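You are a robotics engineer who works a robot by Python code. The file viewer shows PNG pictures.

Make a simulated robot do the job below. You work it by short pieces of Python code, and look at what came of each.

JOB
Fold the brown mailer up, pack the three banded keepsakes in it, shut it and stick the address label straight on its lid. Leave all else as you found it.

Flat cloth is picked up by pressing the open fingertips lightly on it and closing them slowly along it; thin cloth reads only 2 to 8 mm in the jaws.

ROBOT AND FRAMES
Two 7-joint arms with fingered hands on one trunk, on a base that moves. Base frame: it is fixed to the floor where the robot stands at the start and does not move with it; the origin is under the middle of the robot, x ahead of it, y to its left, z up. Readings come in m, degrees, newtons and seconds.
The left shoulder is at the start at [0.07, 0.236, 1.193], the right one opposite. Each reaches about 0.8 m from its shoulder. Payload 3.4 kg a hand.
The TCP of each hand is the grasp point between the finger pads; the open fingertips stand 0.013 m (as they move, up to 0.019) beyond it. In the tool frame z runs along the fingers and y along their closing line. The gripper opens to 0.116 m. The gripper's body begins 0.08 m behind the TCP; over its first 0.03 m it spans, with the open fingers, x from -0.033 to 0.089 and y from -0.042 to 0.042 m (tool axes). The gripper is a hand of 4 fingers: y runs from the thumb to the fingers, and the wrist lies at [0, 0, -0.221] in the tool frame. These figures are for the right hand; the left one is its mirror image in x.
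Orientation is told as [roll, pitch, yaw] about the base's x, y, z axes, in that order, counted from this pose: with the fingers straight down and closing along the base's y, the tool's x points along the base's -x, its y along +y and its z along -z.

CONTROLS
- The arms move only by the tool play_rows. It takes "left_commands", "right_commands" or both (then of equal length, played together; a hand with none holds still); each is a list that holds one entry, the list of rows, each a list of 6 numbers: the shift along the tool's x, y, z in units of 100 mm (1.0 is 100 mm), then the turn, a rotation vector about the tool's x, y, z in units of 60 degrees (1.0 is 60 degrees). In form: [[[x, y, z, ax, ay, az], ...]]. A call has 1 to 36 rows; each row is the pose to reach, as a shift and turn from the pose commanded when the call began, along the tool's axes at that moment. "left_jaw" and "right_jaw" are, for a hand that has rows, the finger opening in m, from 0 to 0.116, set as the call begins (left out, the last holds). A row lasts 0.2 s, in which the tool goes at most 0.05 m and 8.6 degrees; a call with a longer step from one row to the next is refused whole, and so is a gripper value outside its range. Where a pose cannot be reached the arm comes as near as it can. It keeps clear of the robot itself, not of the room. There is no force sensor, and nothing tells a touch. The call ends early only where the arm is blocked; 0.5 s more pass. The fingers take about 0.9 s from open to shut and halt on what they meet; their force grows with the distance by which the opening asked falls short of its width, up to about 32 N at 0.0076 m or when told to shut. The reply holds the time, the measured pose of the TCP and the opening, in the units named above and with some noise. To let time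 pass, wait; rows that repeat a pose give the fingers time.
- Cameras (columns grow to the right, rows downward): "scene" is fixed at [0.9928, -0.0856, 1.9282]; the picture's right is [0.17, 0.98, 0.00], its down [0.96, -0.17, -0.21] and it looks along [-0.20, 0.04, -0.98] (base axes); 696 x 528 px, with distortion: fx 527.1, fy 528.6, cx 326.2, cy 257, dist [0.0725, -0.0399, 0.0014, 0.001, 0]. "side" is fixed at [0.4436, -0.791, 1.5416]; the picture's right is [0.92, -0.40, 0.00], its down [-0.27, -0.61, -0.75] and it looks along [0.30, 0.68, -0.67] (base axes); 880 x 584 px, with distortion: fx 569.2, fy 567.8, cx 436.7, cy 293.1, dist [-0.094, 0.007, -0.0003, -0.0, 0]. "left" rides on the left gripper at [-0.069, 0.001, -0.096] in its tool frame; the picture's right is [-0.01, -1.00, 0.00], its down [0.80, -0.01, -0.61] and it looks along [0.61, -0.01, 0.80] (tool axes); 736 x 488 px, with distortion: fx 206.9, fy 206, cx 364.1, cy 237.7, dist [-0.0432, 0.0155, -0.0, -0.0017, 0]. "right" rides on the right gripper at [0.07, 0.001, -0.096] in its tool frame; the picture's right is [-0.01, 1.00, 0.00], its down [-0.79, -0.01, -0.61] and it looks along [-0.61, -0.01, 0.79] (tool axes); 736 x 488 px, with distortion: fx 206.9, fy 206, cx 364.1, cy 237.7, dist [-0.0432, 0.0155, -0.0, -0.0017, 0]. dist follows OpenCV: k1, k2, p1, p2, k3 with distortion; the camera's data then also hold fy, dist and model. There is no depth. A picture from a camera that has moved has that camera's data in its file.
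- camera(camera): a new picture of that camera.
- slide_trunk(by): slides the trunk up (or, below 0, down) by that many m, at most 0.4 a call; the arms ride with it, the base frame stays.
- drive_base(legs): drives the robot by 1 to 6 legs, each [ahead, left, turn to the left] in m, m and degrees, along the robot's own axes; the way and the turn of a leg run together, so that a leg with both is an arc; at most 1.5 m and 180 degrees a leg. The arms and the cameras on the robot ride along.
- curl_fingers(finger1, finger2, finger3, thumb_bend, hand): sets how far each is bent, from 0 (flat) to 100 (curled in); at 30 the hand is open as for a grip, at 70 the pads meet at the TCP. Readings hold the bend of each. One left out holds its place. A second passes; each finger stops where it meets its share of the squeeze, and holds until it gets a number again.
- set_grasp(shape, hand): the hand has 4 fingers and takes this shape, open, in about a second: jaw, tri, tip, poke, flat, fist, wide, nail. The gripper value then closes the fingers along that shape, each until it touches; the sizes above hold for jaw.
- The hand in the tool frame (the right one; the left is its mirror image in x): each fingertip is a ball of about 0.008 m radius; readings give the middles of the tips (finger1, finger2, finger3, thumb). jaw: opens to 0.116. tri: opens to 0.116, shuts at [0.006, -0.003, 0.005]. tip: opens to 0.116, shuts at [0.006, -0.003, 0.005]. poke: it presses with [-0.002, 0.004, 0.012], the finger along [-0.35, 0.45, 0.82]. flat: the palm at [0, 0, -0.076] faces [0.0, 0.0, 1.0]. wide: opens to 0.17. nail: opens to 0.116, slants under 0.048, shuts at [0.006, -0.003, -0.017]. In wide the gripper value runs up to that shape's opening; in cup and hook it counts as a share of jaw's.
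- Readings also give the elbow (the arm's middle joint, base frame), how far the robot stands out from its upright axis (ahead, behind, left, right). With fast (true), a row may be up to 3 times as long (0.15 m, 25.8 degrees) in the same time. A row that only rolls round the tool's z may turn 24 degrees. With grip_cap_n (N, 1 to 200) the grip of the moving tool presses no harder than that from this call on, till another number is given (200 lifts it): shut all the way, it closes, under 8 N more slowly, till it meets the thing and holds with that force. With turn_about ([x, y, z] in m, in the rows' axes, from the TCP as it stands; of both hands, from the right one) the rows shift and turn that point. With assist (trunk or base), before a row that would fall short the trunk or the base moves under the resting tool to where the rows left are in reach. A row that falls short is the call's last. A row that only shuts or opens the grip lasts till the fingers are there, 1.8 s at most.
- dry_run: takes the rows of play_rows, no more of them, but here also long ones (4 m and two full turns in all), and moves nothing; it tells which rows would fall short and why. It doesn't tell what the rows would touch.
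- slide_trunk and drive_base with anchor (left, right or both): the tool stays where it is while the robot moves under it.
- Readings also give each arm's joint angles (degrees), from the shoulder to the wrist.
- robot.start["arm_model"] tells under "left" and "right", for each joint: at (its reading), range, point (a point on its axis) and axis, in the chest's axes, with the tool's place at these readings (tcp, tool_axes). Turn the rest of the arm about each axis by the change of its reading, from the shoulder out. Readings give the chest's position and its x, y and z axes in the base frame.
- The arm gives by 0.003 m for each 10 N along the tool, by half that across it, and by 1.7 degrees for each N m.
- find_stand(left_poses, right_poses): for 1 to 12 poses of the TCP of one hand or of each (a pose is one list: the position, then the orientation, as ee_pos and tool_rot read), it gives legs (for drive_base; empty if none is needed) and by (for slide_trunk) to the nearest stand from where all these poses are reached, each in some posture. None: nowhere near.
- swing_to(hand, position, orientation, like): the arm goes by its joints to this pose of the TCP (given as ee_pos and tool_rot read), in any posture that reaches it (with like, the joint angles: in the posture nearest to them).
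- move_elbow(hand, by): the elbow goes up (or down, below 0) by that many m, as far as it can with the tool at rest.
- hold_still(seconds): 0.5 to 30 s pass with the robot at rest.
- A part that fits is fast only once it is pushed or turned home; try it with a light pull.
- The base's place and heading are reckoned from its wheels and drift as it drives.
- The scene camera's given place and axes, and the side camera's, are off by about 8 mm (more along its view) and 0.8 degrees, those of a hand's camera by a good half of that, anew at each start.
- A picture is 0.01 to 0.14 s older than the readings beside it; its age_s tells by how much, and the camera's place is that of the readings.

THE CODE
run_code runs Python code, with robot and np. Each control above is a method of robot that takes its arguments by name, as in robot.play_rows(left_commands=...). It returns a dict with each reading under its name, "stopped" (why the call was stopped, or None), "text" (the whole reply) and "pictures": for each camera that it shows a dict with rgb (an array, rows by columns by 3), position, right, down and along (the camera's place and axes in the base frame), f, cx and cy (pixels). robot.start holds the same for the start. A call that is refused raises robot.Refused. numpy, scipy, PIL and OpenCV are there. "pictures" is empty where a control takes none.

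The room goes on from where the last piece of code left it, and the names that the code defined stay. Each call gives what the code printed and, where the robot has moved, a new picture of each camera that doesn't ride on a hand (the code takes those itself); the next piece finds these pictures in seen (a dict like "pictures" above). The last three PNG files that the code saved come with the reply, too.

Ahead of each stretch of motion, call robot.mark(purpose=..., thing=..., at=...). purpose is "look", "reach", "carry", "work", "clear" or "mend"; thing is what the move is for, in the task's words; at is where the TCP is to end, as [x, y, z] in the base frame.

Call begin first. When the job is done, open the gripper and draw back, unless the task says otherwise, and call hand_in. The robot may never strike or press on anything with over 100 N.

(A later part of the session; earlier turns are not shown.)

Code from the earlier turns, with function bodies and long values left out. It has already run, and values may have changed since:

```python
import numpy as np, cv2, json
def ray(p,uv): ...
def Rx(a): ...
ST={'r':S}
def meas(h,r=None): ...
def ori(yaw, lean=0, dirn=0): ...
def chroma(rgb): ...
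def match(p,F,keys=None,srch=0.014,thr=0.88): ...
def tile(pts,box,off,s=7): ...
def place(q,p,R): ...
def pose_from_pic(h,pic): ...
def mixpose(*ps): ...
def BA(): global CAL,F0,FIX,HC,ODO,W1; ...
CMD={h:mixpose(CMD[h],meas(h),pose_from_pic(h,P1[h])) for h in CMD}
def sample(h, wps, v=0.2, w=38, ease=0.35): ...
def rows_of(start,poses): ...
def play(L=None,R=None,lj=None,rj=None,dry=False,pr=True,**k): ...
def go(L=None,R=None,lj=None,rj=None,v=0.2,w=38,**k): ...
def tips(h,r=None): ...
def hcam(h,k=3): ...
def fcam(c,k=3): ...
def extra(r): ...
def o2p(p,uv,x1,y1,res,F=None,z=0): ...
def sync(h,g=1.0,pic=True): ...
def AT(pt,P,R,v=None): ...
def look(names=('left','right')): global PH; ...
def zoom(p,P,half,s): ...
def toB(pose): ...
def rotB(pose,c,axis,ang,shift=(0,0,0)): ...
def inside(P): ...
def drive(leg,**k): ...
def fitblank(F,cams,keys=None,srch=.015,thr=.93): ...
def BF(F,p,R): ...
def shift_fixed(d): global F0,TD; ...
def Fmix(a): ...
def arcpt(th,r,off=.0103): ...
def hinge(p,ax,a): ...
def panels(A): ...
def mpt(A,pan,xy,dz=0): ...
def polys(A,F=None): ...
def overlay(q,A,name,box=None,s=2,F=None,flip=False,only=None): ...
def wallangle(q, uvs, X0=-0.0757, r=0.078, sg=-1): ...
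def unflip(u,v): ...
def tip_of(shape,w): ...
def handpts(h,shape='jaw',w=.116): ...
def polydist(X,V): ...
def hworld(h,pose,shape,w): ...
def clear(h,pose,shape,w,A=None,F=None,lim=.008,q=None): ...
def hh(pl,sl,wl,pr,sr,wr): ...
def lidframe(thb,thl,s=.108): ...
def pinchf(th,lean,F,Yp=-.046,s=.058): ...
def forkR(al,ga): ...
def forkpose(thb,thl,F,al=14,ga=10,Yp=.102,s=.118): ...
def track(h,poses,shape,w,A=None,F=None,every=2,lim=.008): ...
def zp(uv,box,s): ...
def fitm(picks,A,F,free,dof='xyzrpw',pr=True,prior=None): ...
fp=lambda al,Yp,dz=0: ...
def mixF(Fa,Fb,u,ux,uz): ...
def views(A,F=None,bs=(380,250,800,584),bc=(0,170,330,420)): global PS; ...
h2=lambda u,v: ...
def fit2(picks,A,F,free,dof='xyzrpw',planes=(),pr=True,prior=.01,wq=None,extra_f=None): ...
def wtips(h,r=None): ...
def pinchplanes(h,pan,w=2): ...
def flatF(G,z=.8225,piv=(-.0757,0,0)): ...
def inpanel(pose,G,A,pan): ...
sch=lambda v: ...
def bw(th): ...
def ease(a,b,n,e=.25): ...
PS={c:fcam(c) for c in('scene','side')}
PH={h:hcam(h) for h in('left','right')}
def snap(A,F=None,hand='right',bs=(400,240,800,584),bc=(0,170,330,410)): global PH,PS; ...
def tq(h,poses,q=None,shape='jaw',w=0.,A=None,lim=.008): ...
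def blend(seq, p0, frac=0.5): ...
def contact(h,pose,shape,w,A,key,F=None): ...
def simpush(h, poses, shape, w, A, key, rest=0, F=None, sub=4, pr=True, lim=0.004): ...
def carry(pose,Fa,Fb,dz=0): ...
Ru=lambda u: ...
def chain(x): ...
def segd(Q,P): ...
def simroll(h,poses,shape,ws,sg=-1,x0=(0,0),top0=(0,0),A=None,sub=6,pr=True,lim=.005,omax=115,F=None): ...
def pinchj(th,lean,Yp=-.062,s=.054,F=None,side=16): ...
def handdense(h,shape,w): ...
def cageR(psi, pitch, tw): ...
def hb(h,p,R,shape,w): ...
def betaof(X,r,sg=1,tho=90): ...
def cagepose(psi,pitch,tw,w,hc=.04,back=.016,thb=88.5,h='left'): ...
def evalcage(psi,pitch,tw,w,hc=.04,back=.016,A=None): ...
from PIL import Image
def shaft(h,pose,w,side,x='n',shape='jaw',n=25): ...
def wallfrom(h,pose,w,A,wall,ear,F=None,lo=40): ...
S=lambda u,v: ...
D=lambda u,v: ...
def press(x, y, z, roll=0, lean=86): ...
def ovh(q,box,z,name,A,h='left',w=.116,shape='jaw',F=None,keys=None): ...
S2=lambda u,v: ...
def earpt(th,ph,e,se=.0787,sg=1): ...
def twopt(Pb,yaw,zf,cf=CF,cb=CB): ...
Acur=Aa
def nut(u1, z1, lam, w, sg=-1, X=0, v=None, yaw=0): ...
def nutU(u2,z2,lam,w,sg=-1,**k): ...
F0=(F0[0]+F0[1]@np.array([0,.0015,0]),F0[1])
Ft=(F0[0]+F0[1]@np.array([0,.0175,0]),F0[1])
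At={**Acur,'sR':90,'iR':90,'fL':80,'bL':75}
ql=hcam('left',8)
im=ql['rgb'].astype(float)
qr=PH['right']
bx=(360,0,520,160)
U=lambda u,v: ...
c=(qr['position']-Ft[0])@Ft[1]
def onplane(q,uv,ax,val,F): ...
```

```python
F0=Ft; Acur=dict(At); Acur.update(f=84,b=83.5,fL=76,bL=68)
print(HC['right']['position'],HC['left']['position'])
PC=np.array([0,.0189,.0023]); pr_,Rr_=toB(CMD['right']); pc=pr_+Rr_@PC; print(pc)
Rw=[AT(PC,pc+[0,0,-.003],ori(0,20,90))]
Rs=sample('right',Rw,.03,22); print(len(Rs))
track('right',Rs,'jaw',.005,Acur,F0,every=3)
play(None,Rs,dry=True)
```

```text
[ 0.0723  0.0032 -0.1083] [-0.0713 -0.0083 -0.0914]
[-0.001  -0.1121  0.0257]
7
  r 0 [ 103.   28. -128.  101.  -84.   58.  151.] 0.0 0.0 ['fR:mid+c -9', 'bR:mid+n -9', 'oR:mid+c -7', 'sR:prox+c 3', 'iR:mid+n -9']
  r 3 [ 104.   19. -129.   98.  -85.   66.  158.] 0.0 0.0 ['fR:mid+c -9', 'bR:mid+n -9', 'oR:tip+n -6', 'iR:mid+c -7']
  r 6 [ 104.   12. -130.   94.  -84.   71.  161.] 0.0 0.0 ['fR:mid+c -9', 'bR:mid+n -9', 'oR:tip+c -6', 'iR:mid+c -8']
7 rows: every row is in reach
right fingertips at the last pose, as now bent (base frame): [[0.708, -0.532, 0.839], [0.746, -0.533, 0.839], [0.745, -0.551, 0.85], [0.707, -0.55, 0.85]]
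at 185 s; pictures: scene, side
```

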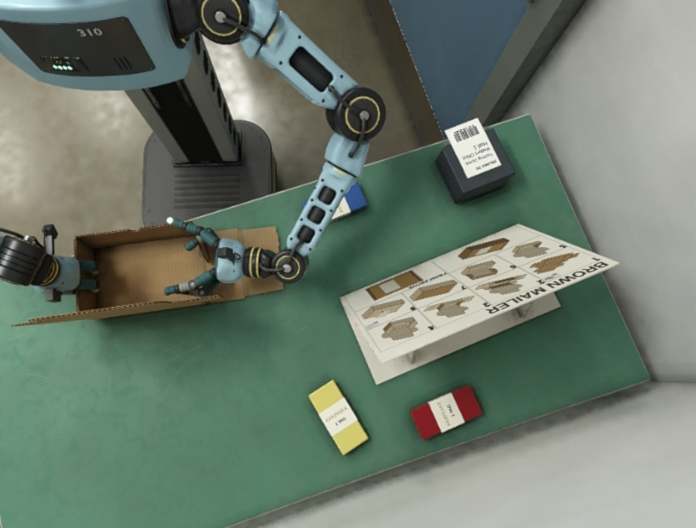

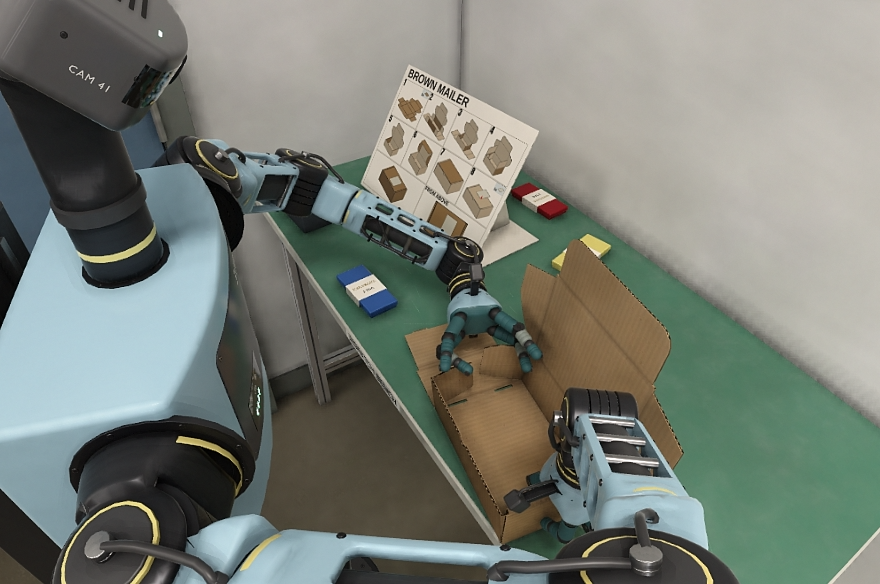

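```python
robot.mark(purpose='work',thing='right side wall of the mailer',at=list(map(float,Rw[-1][0])))
play(None,Rs,rj=0.0,grip_cap_n=32)
print(ST['r']['left_bend'],ST['r'].get('right_bend'))
for h in('left','right'): print((wtips(h)-F0[0])@F0[1])
snap(Acur,F0,'right')
ql=hcam('left',8); im=ql['rgb'].astype(float)
Image.fromarray(np.clip((im[140:220,250:400]/255)**.6*330,0,255).astype('uint8')).resize((1500,800),Image.BICUBIC).save('c.png')
```

```text
left B [-0.0064  0.0914  0.0981] err mm [1.1 0.8 2. ] rot [ 0.1  0.1 -0.2] open 0.1176 q [ 38.  55. -67.  88. -22.  64. 159.]
right B [-0.0015 -0.1264  0.0317] err mm [-0.5  2.7  0.4] rot [ 0.4 -0.  -0.1] open 0.0034 q [ 104.   13. -130.   96.  -85.   71.  162.]
t 186.6 stopped None
[29.0, 35.0, 59.0, 25.0] [58.0, 58.0, 76.0, 70.0]
[[ 0.0578  0.0719  0.1167]
 [ 0.0507  0.0822  0.0796]
 [-0.0313  0.1096  0.0795]
 [-0.0725  0.0989  0.1156]]
[[-0.0207 -0.1029  0.0203]
 [ 0.0176 -0.1035  0.0203]
 [ 0.0176 -0.1216  0.0267]
 [-0.0213 -0.1216  0.0282]]
at 187 s; pictures: scene, side, b.png, a.png, c.png
```

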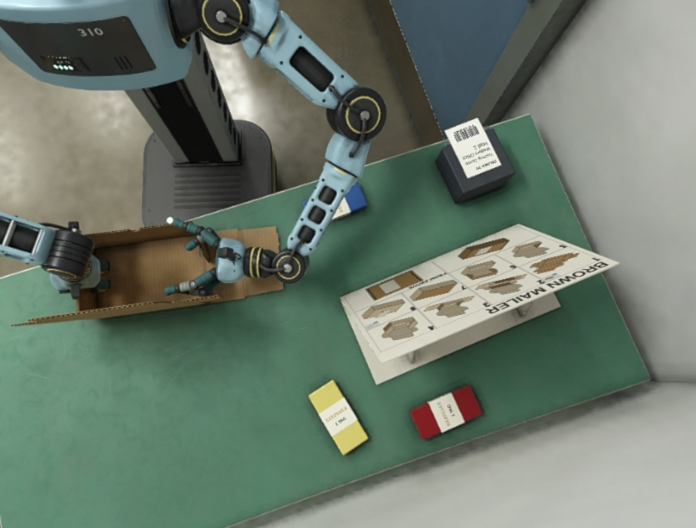

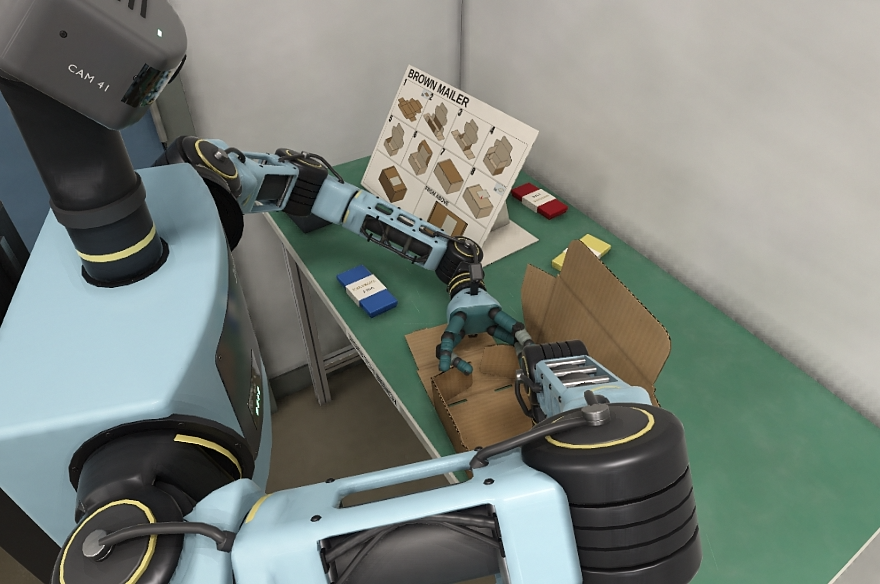

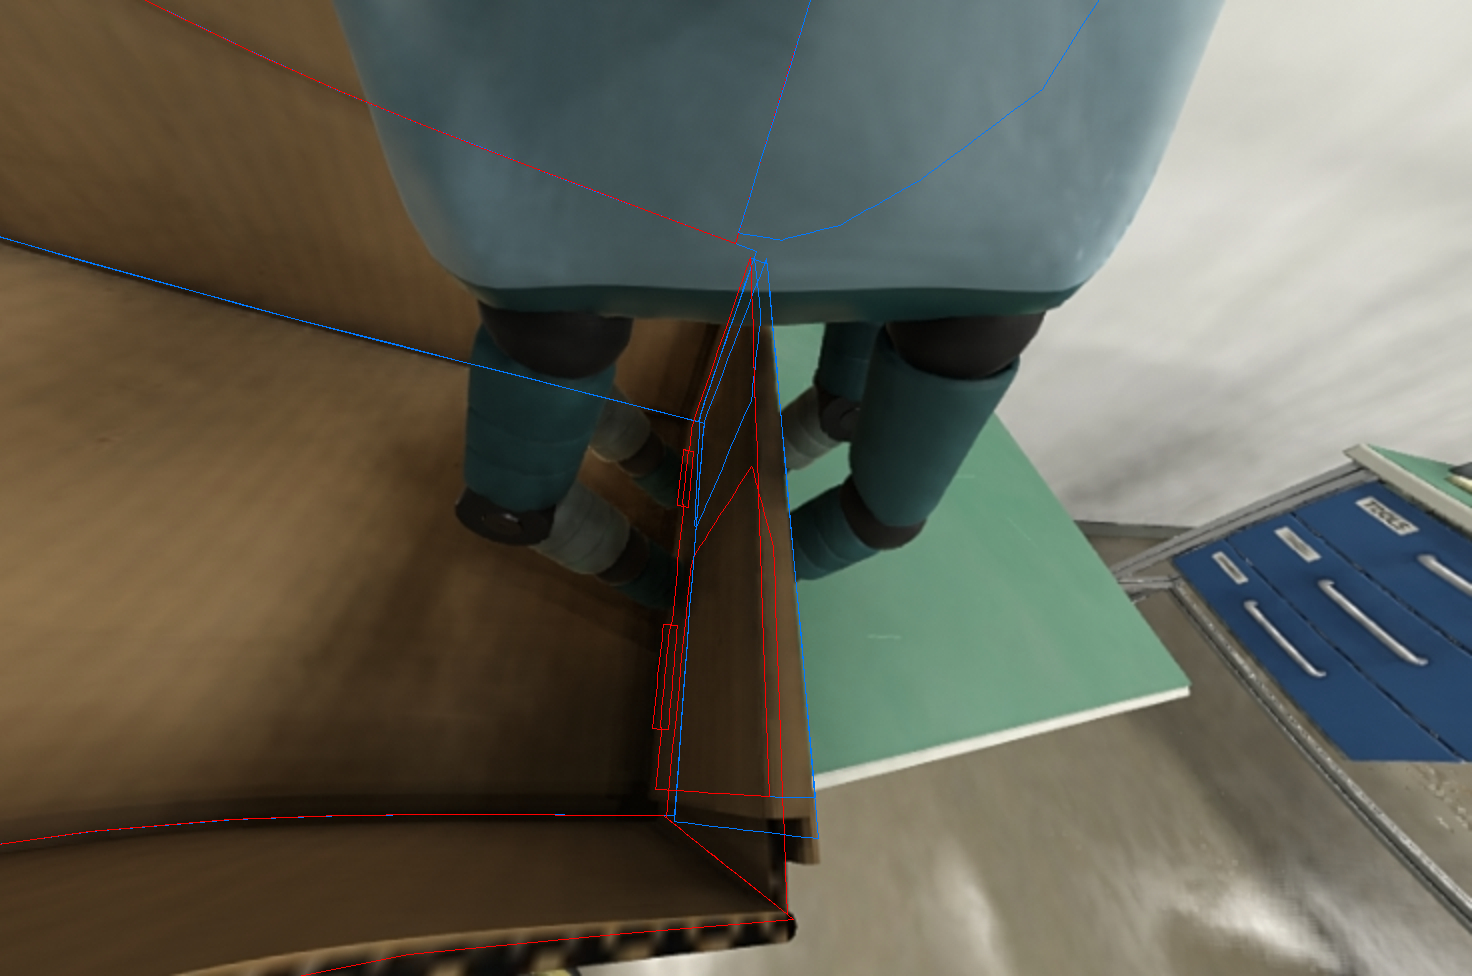

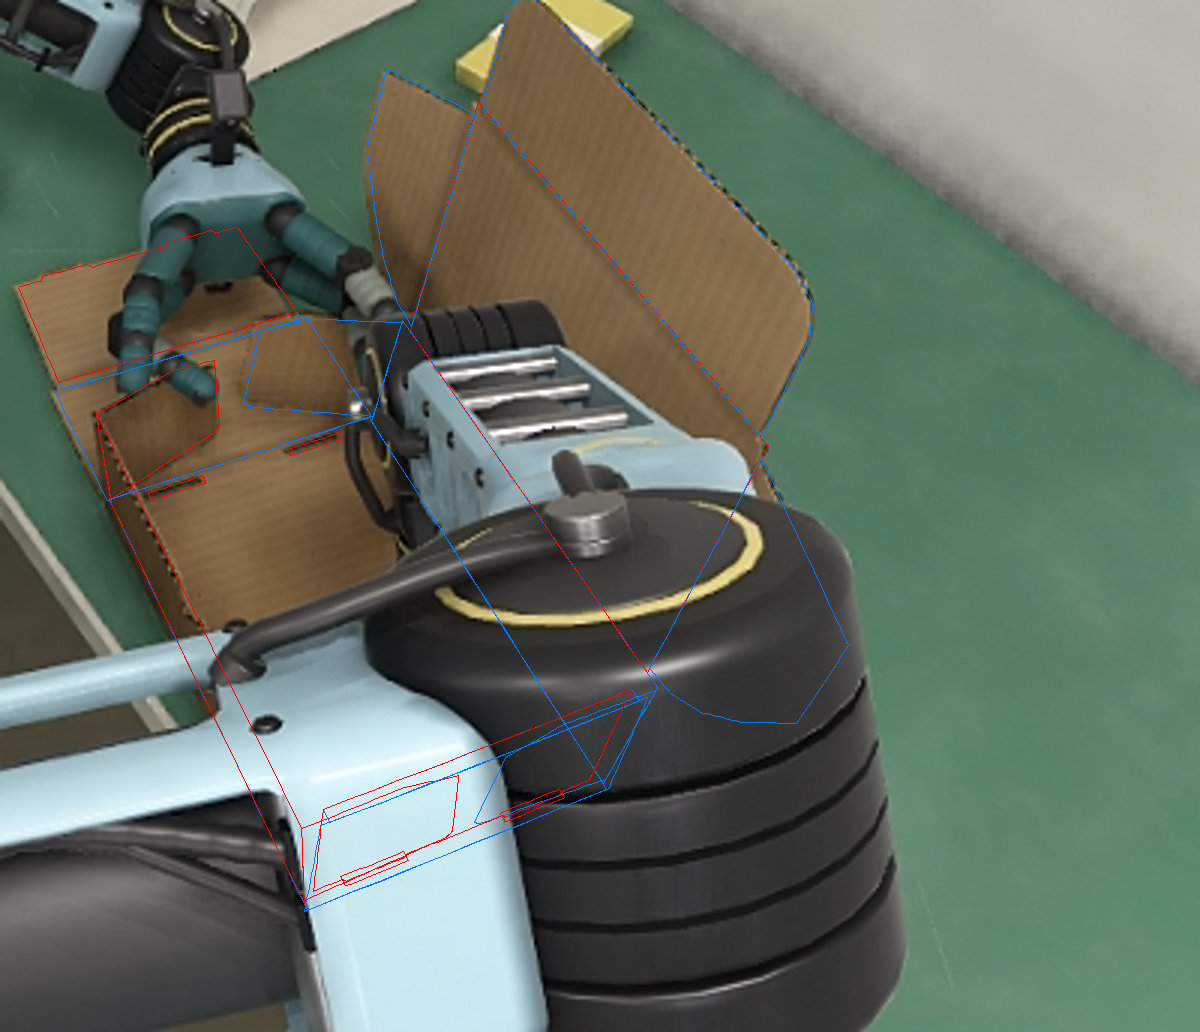

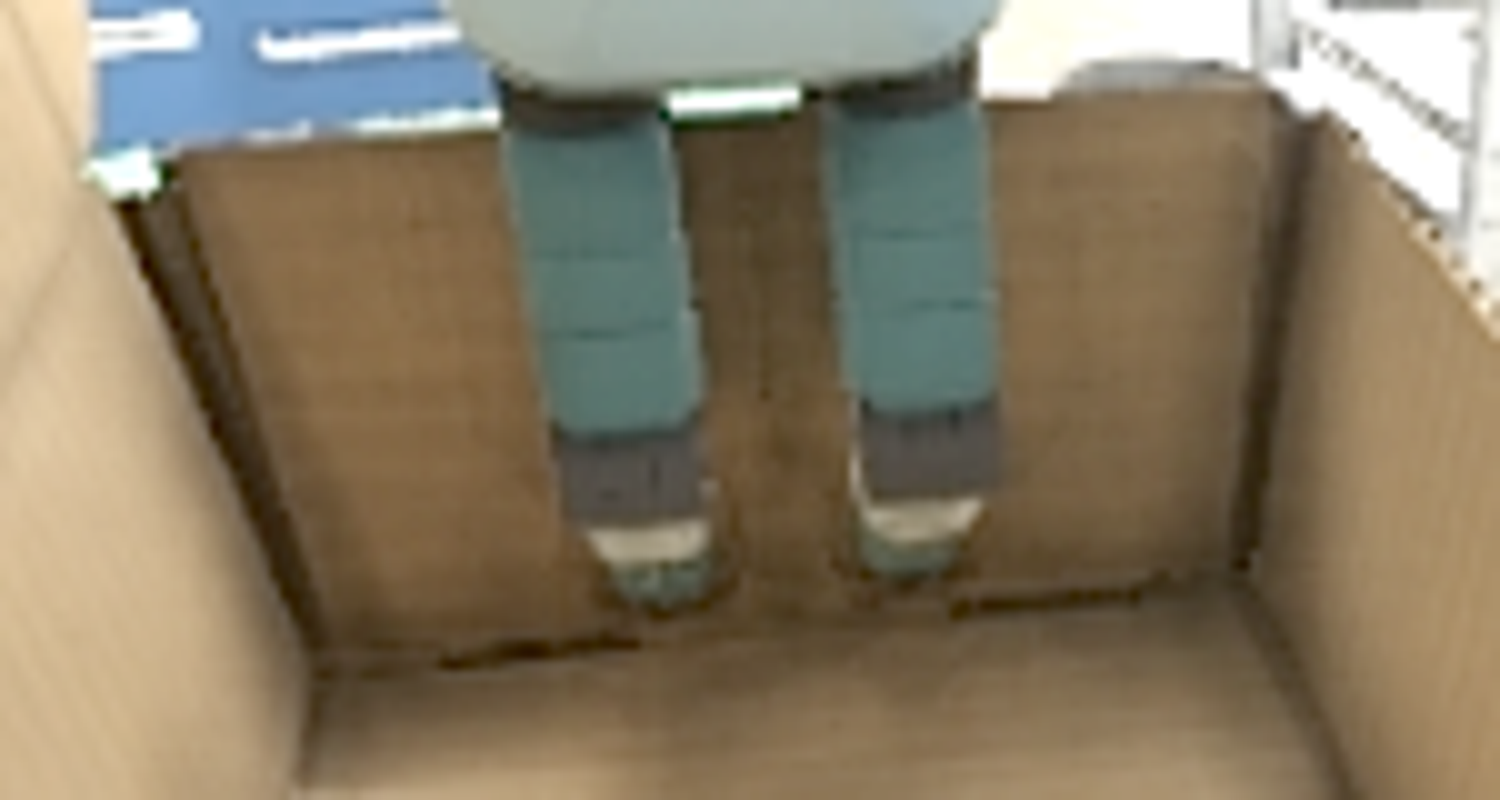

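```python
qr2=hcam('right',10); im=qr2['rgb'].astype(float)
def bright(q,g=.55,k=330):
    o=dict(q); o['rgb']=np.clip((q['rgb']/255.)**g*k,0,255).astype('uint8'); return o
overlay(bright(qr2,.5,380),Acur,'a.png',(310,10,450,190),7,F=F0,flip=True,only=['none'])
overlay(bright(qr2,.5,380),Acur,'b.png',(310,10,450,190),7,F=F0,flip=True,only=['slotR-1','slotR1','iR','base'])
```

```text
at 187 s; pictures: a.png, b.png
```

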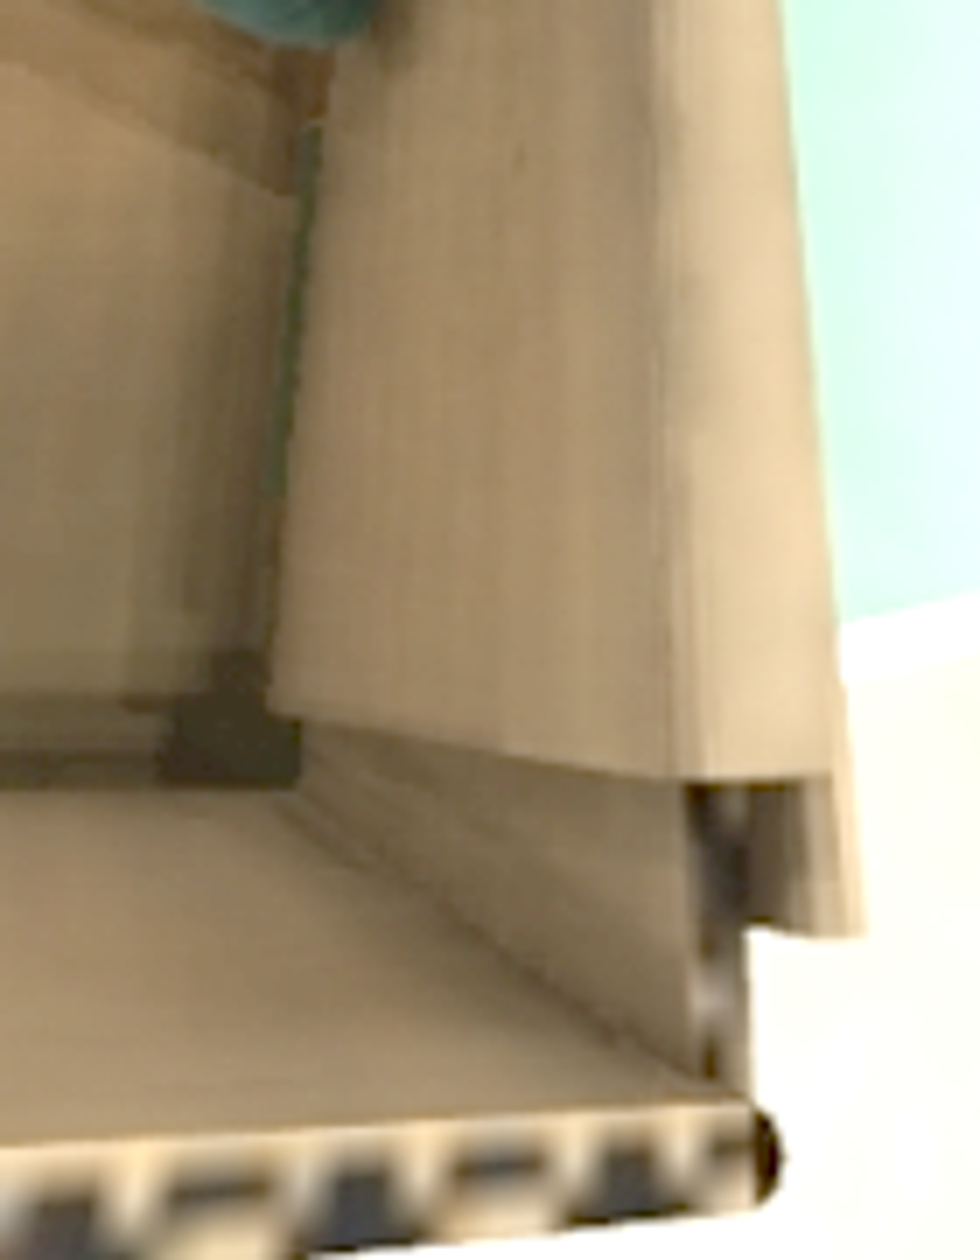

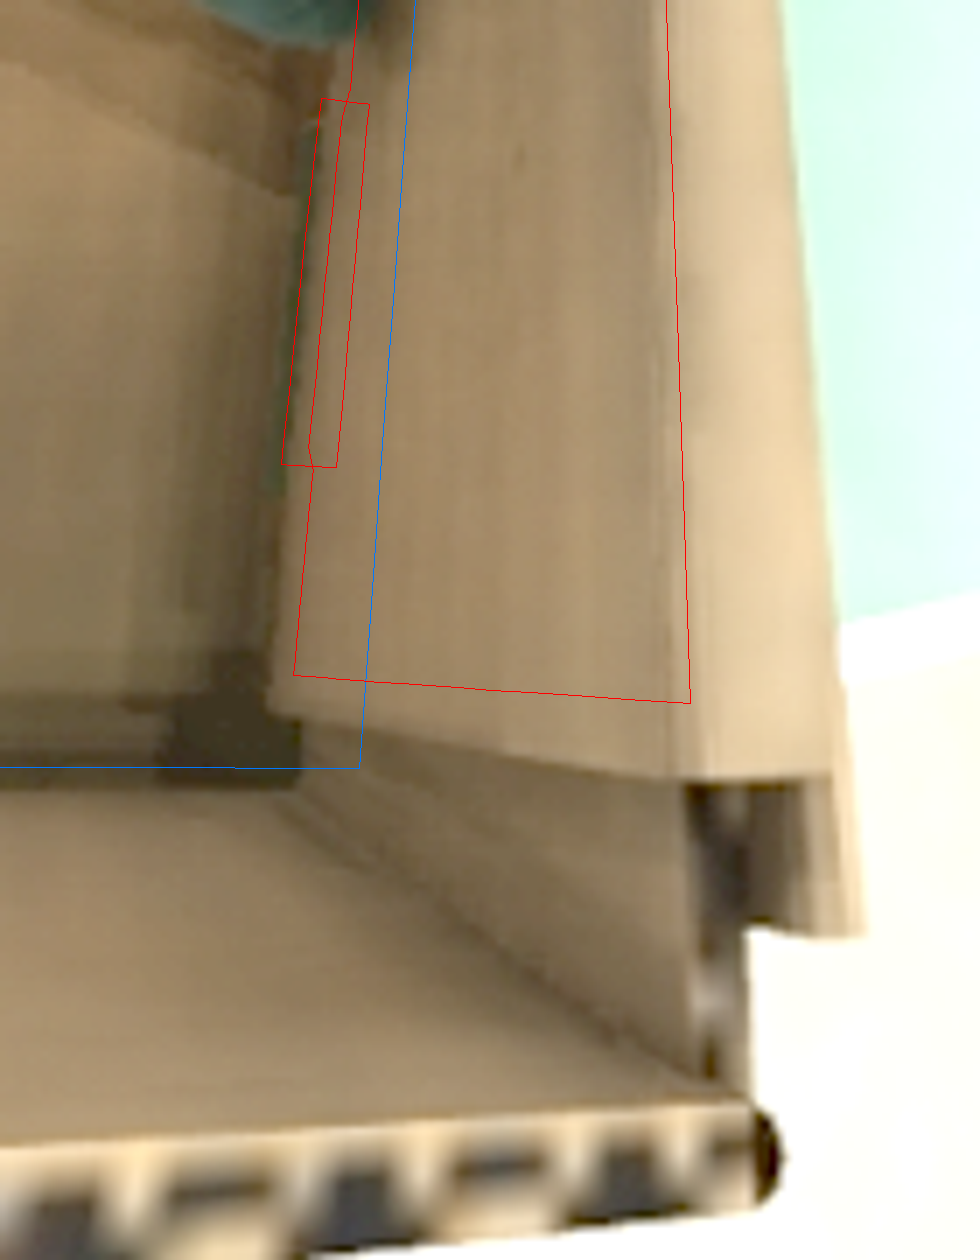

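```python
def fshaft(t,n=41):
    sy=1 if t[3]>0 else -1; b=np.array([.029,-.078]); tt=np.array([sy*t[1],t[2]]); d=np.linalg.norm(tt-b); L1,L2=.044,.0495
    a=(L1**2-L2**2+d*d)/(2*d); hh=np.sqrt(max(L1**2-a*a,0)); u=(tt-b)/d; k=b+a*u+hh*np.array([u[1],-u[0]])
    Q=np.r_[np.linspace(b,k,n),np.linspace(k,tt,n)]; return np.c_[np.full(2*n,t[0]),sy*Q[:,0],Q[:,1]]
tp=np.array(ST['r']['left_fingertips']); pm,Rm=toB(meas('left'))
overlay(PH['left'],Acur,'a.png',F=F0,s=2)
for i,sy,ear in((1,1,'bL'),(2,-1,'fL')):
    Q=fshaft([*tp[i],sy]); W=Q@Rm.T+pm; T=panels(Acur)[ear][0]; Lc=(W-T[:3,3])@T[:3,:3]; j=np.abs(Lc[:,2]).argmin(); print(ear,j,Q[j],W[j],'e',Lc[j,1]-.115,'s',abs(Lc[j,0])-.0757)
    for w in W[::8]: 
        pass
print(toB(CMD['left'])[0],pm)
```

```text
bL 46 [ 0.0184  0.0626 -0.0443] [0.064  0.1233 0.0827] e 0.02253645381317672 s 0.08083744235884478
fL 66 [ 0.0196 -0.0405 -0.0252] [-0.0407  0.1256  0.0805] e 0.04445152248298441 s 0.07639294978461016
[-0.0075  0.0906  0.0961] [-0.0064  0.0914  0.0981]
at 187 s; pictures: a.png
```

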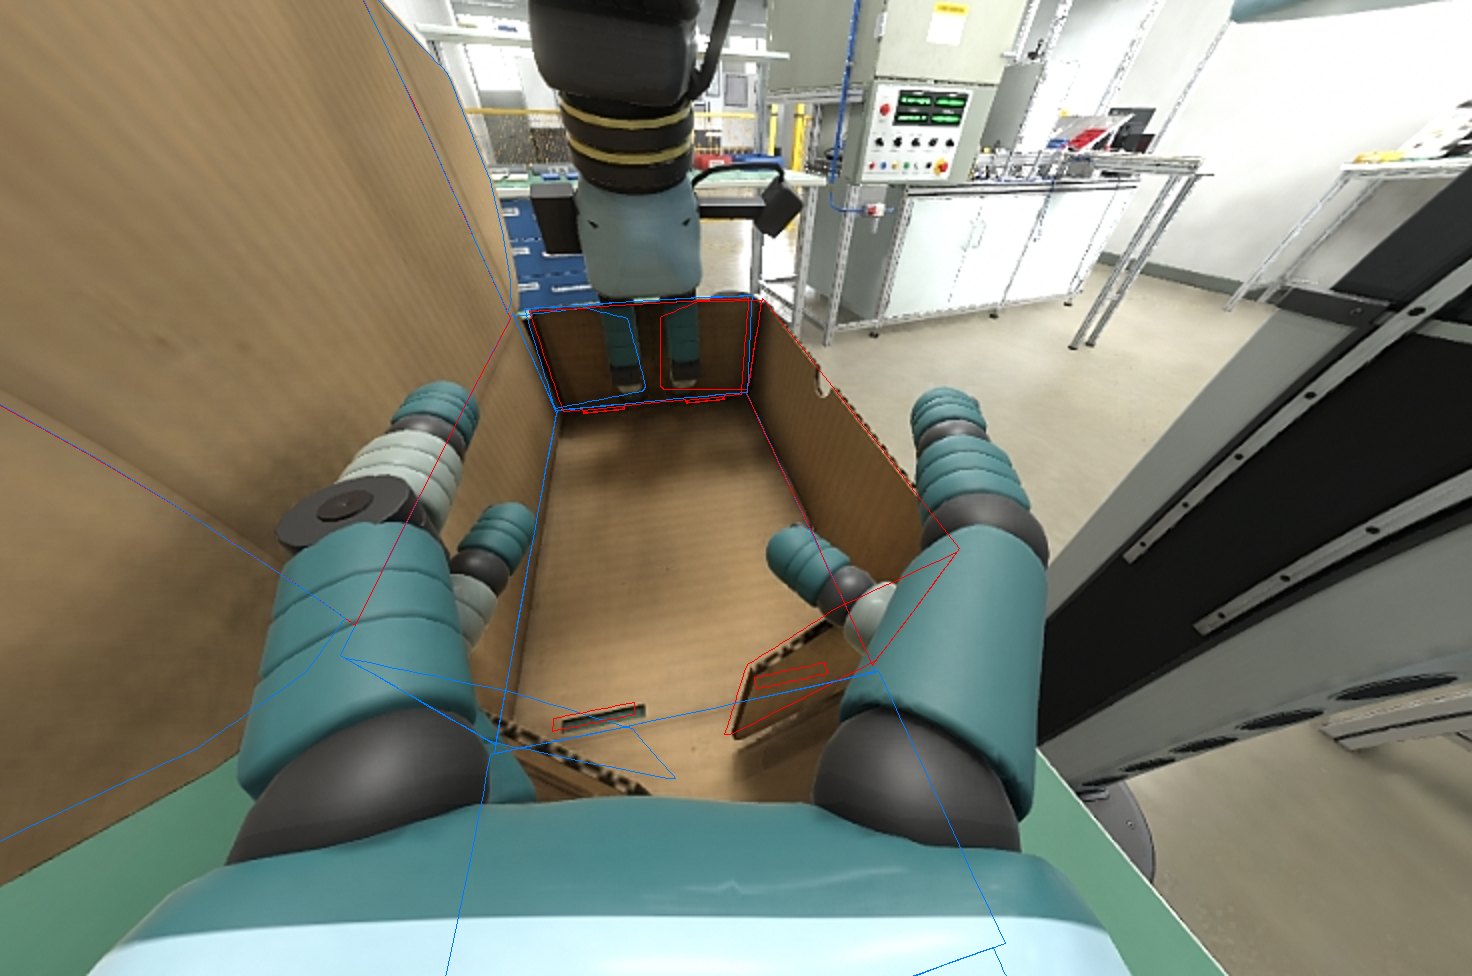

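```python
q=PH['right']; P,R=q['pose']
def totool(q,uv,x):
    d=ray(q,uv)[0]@q['pose'][1]; c=(q['position']-q['pose'][0])@q['pose'][1]; return c+d*(x-c[0])/d[0]
for uv in((633,322),(625,350),(614,368),(612,400),(600,440),(588,478),(480,305),(470,370),(465,470),(457,515),(505,518),(557,330),(886,330),(874,360),(855,430),(850,480),(1042,315),(1017,365),(955,470),(880,520)):
    print(uv,totool(q,unflip(*uv),.019))
print(ST['r']['right_fingertips'])
Q=fshaft([*ST['r']['right_fingertips'][0],1]); print(Q[[0,20,40,60,81]])
```

```text
(633, 322) [ 0.019   0.0179 -0.0784]
(625, 350) [ 0.019   0.02   -0.0741]
(614, 368) [ 0.019   0.0223 -0.071 ]
(612, 400) [ 0.019   0.0241 -0.0649]
(600, 440) [ 0.019   0.0285 -0.0558]
(588, 478) [ 0.019   0.0338 -0.0452]
(480, 305) [ 0.019   0.038  -0.0811]
(470, 370) [ 0.019   0.0446 -0.0709]
(465, 470) [ 0.019   0.0577 -0.0477]
(457, 515) [ 0.019   0.068  -0.0321]
(505, 518) [ 0.019   0.0573 -0.031 ]
(557, 330) [ 0.019   0.0288 -0.0773]
(886, 330) [ 0.019  -0.0171 -0.0773]
(874, 360) [ 0.019  -0.0166 -0.0724]
(855, 430) [ 0.019  -0.0169 -0.0583]
(850, 480) [ 0.019  -0.0189 -0.0446]
(1042, 315) [ 0.019  -0.0378 -0.0798]
(1017, 365) [ 0.019  -0.0386 -0.0719]
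(955, 470) [ 0.019  -0.039  -0.0477]
(880, 520) [ 0.019  -0.0288 -0.0303]
[[0.0192, 0.0259, 0.0029], [-0.0191, 0.0254, 0.0031], [-0.0191, 0.0062, 0.0031], [0.0198, 0.0056, 0.0017]]
[[ 0.0192  0.029  -0.078 ]
 [ 0.0192  0.0399 -0.0589]
 [ 0.0192  0.0509 -0.0398]
 [ 0.0192  0.039  -0.0195]
 [ 0.0192  0.0259  0.0029]]
at 187 s; pictures: none, as the robot has not moved
```

```python
PC=np.array([0,.0157,.0027])
Rw=[AT(PC,(-.001,-.1125,.024),ori(0,3,270))]
robot.mark(purpose='work',thing='right side wall of the mailer',at=list(map(float,Rw[-1][0])))
play(None,sample('right',Rw,.03,28),rj=0.0,grip_cap_n=6)
print(ST['r']['left_bend'],ST['r'].get('right_bend'))
for h in('left','right'): print((wtips(h)-F0[0])@F0[1])
snap(Acur,F0,'right')
```

```text
left B [-0.0069  0.0895  0.0991] err mm [ 0.6 -1.1  3. ] rot [ 0.4  0.  -0.1] open 0.1176 q [ 38.  55. -67.  88. -22.  64. 159.]
right B [-0.0018 -0.1295  0.0254] err mm [-0.8 -1.2 -0.5] rot [-0.1  0.1 -0.1] open 0.0042 q [ 102.   32. -127.  102.  -84.   56.  150.]
t 188.3 stopped None
[29.0, 35.0, 59.0, 25.0] [56.0, 56.0, 76.0, 70.0]
[[ 0.0573  0.07    0.1177]
 [ 0.0503  0.0805  0.0807]
 [-0.0318  0.1077  0.0805]
 [-0.073   0.0968  0.1166]]
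[[-0.0212 -0.1     0.0226]
 [ 0.0172 -0.1003  0.0224]
 [ 0.0177 -0.1247  0.0224]
 [-0.0209 -0.1248  0.0228]]
at 188 s; pictures: scene, side, b.png, a.png, c.png
```

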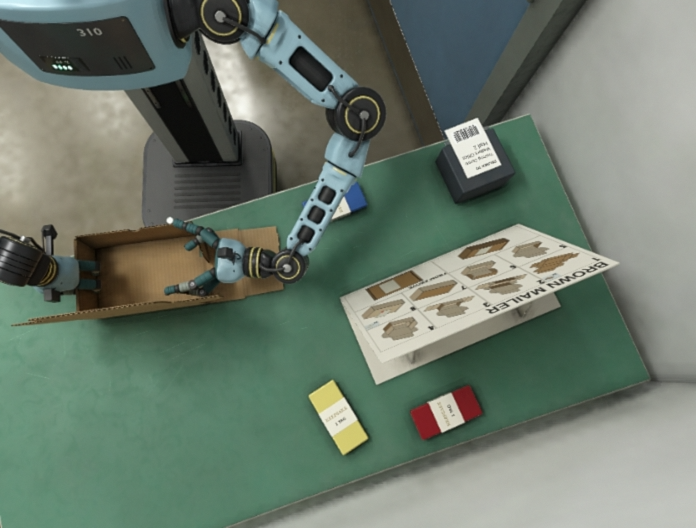

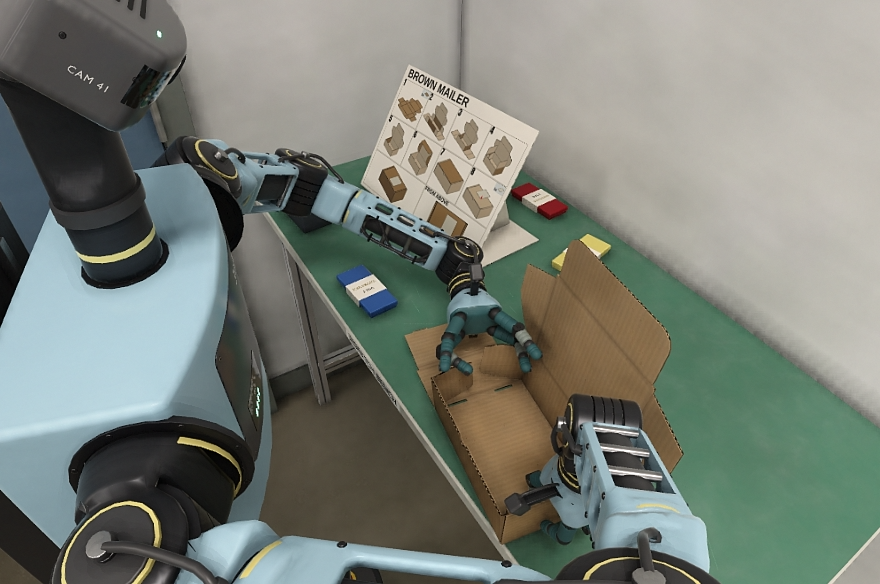

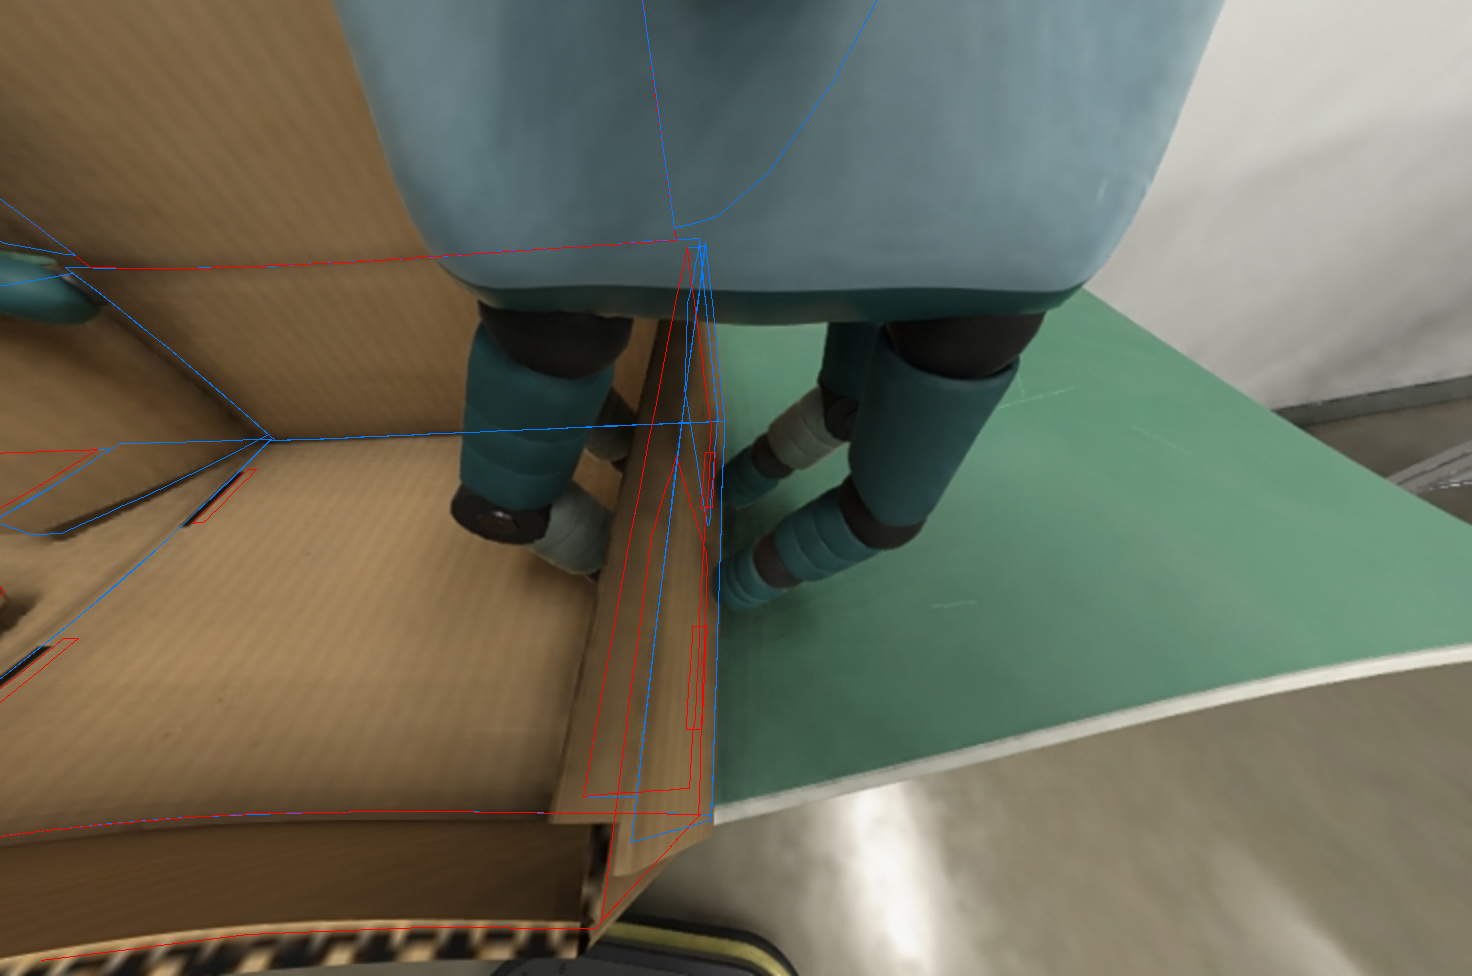

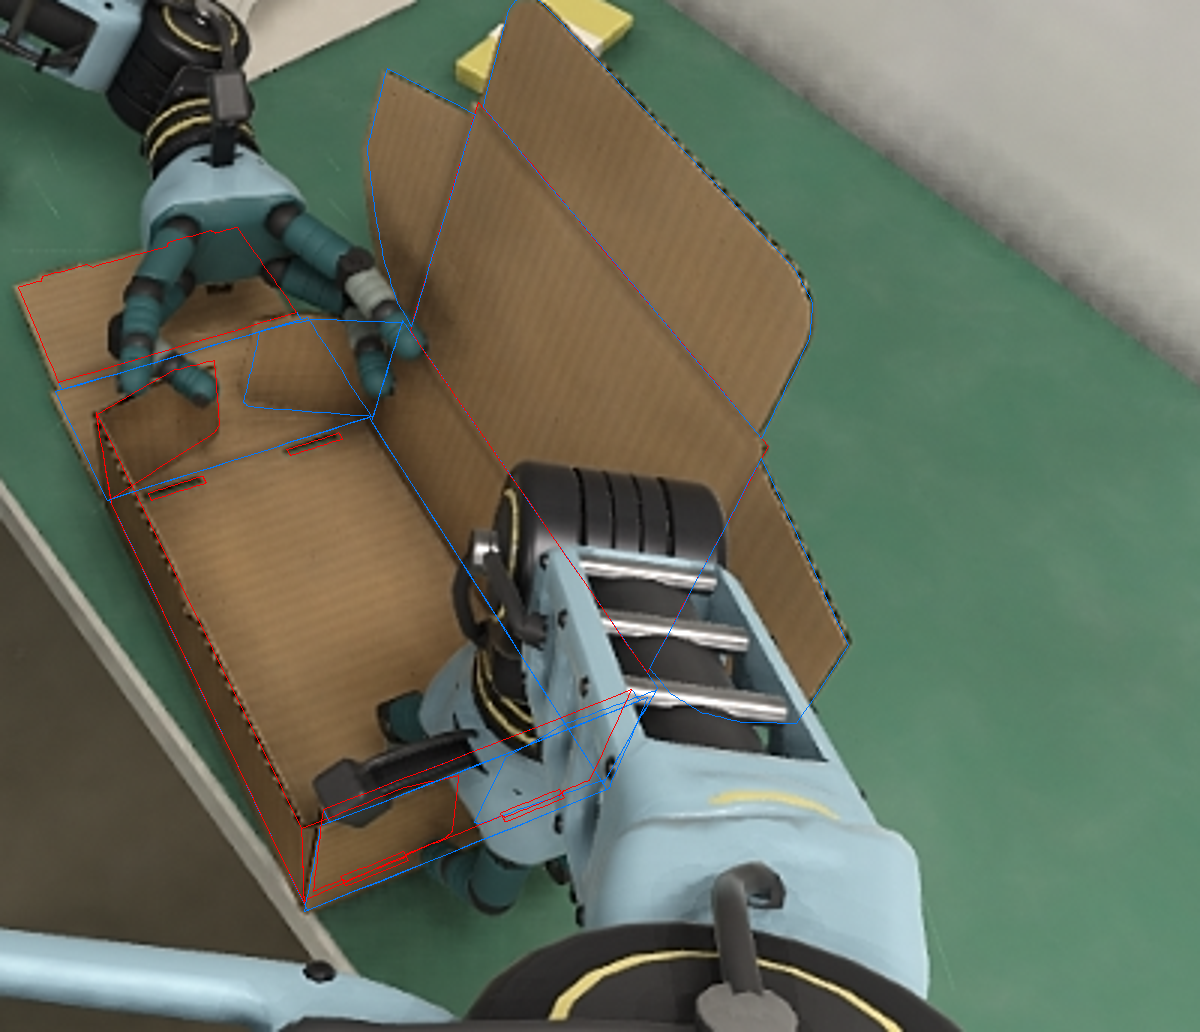

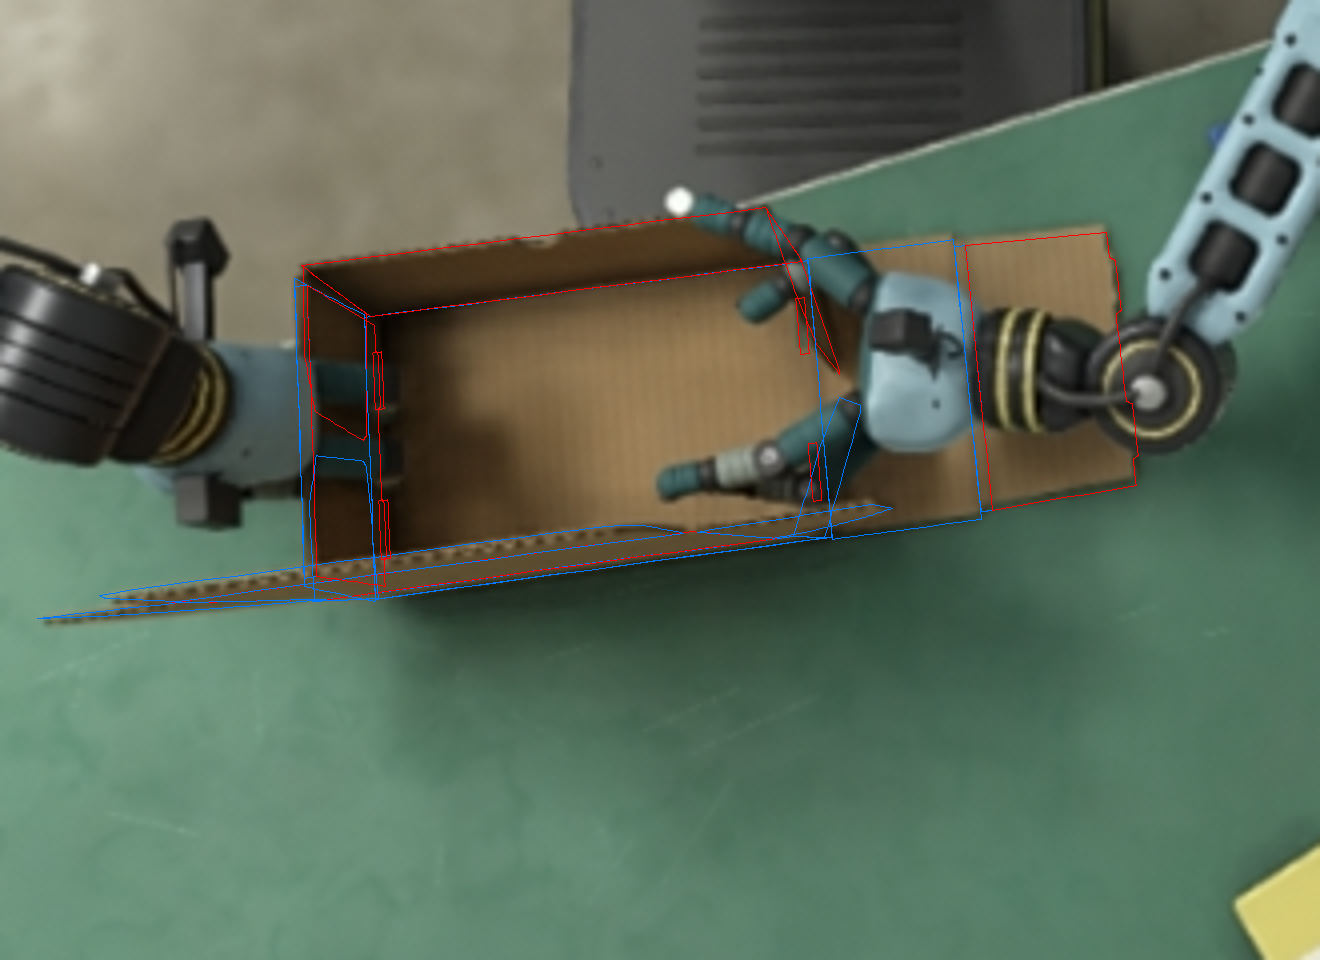

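```python
CBn=np.array([.0184,.0626,-.0443]); CFn=np.array([.0196,-.048,-.033])
pl,Rl=toB(CMD['left']); cb1=pl+Rl@CBn; cf1=pl+Rl@CFn; print(cb1,cf1)
tw=lambda dx,zb,zf,dy=0:twopt([cb1[0]+dx,cb1[1]+dy,zb],-11.5,zf,cf=CFn,cb=CBn)
Lw=[tw(-.001,.0790,.0832),tw(-.009,.0775,.0830,-.002),tw(-.009,.0785,.0772,-.002)]
Ls=sample('left',Lw,.02,12); keep=CMD['left']; CMD['left']=Ls[-1]
Lw2=[tw(-.0045,.0797,.0763,-.002)]
Ls2=sample('left',Lw2,.015,12); CMD['left']=keep; print(len(Ls),len(Ls2))
robot.mark(purpose='mend',thing='front and back wall of the mailer',at=list(map(float,Lw2[-1][0])))
play(Ls+Ls2)
pm,Rm=toB(meas('left')); print(pm+Rm@CBn,pm+Rm@CFn); print(ST['r']['left_bend'],ST['r']['right_bend'])
for h in('left','right'): print((wtips(h)-F0[0])@F0[1])
Acur.update(f=87,b=87)
snap(Acur,F0,'right')
```

```text
[0.0629 0.1227 0.0807] [-0.0477  0.1338  0.0789]
7 3
left B [-0.0131  0.0893  0.0969] err mm [-0.9  0.6  2.7] rot [0.4 0.3 0.3] open 0.1176 q [ 37.  56. -67.  90. -22.  62. 158.]
right B [-0.0019 -0.1294  0.0254] err mm [-0.9 -1.1 -0.5] rot [-0.1  0.1 -0.1] open 0.0042 q [ 102.   32. -127.  102.  -84.   56.  150.]
t 190.5 stopped None
[0.0572 0.1219 0.0822] [-0.0534  0.1323  0.0795]
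[29.0, 35.0, 59.0, 25.0] [56.0, 56.0, 75.0, 70.0]
[[ 0.0511  0.0703  0.1161]
 [ 0.0443  0.0806  0.079 ]
 [-0.038   0.1073  0.078 ]
 [-0.0794  0.0962  0.1138]]
[[-0.0213 -0.0999  0.0226]
 [ 0.0171 -0.1002  0.0224]
 [ 0.0172 -0.1252  0.0226]
 [-0.021  -0.1247  0.0228]]
at 191 s; pictures: scene, side, b.png, a.png, c.png
```

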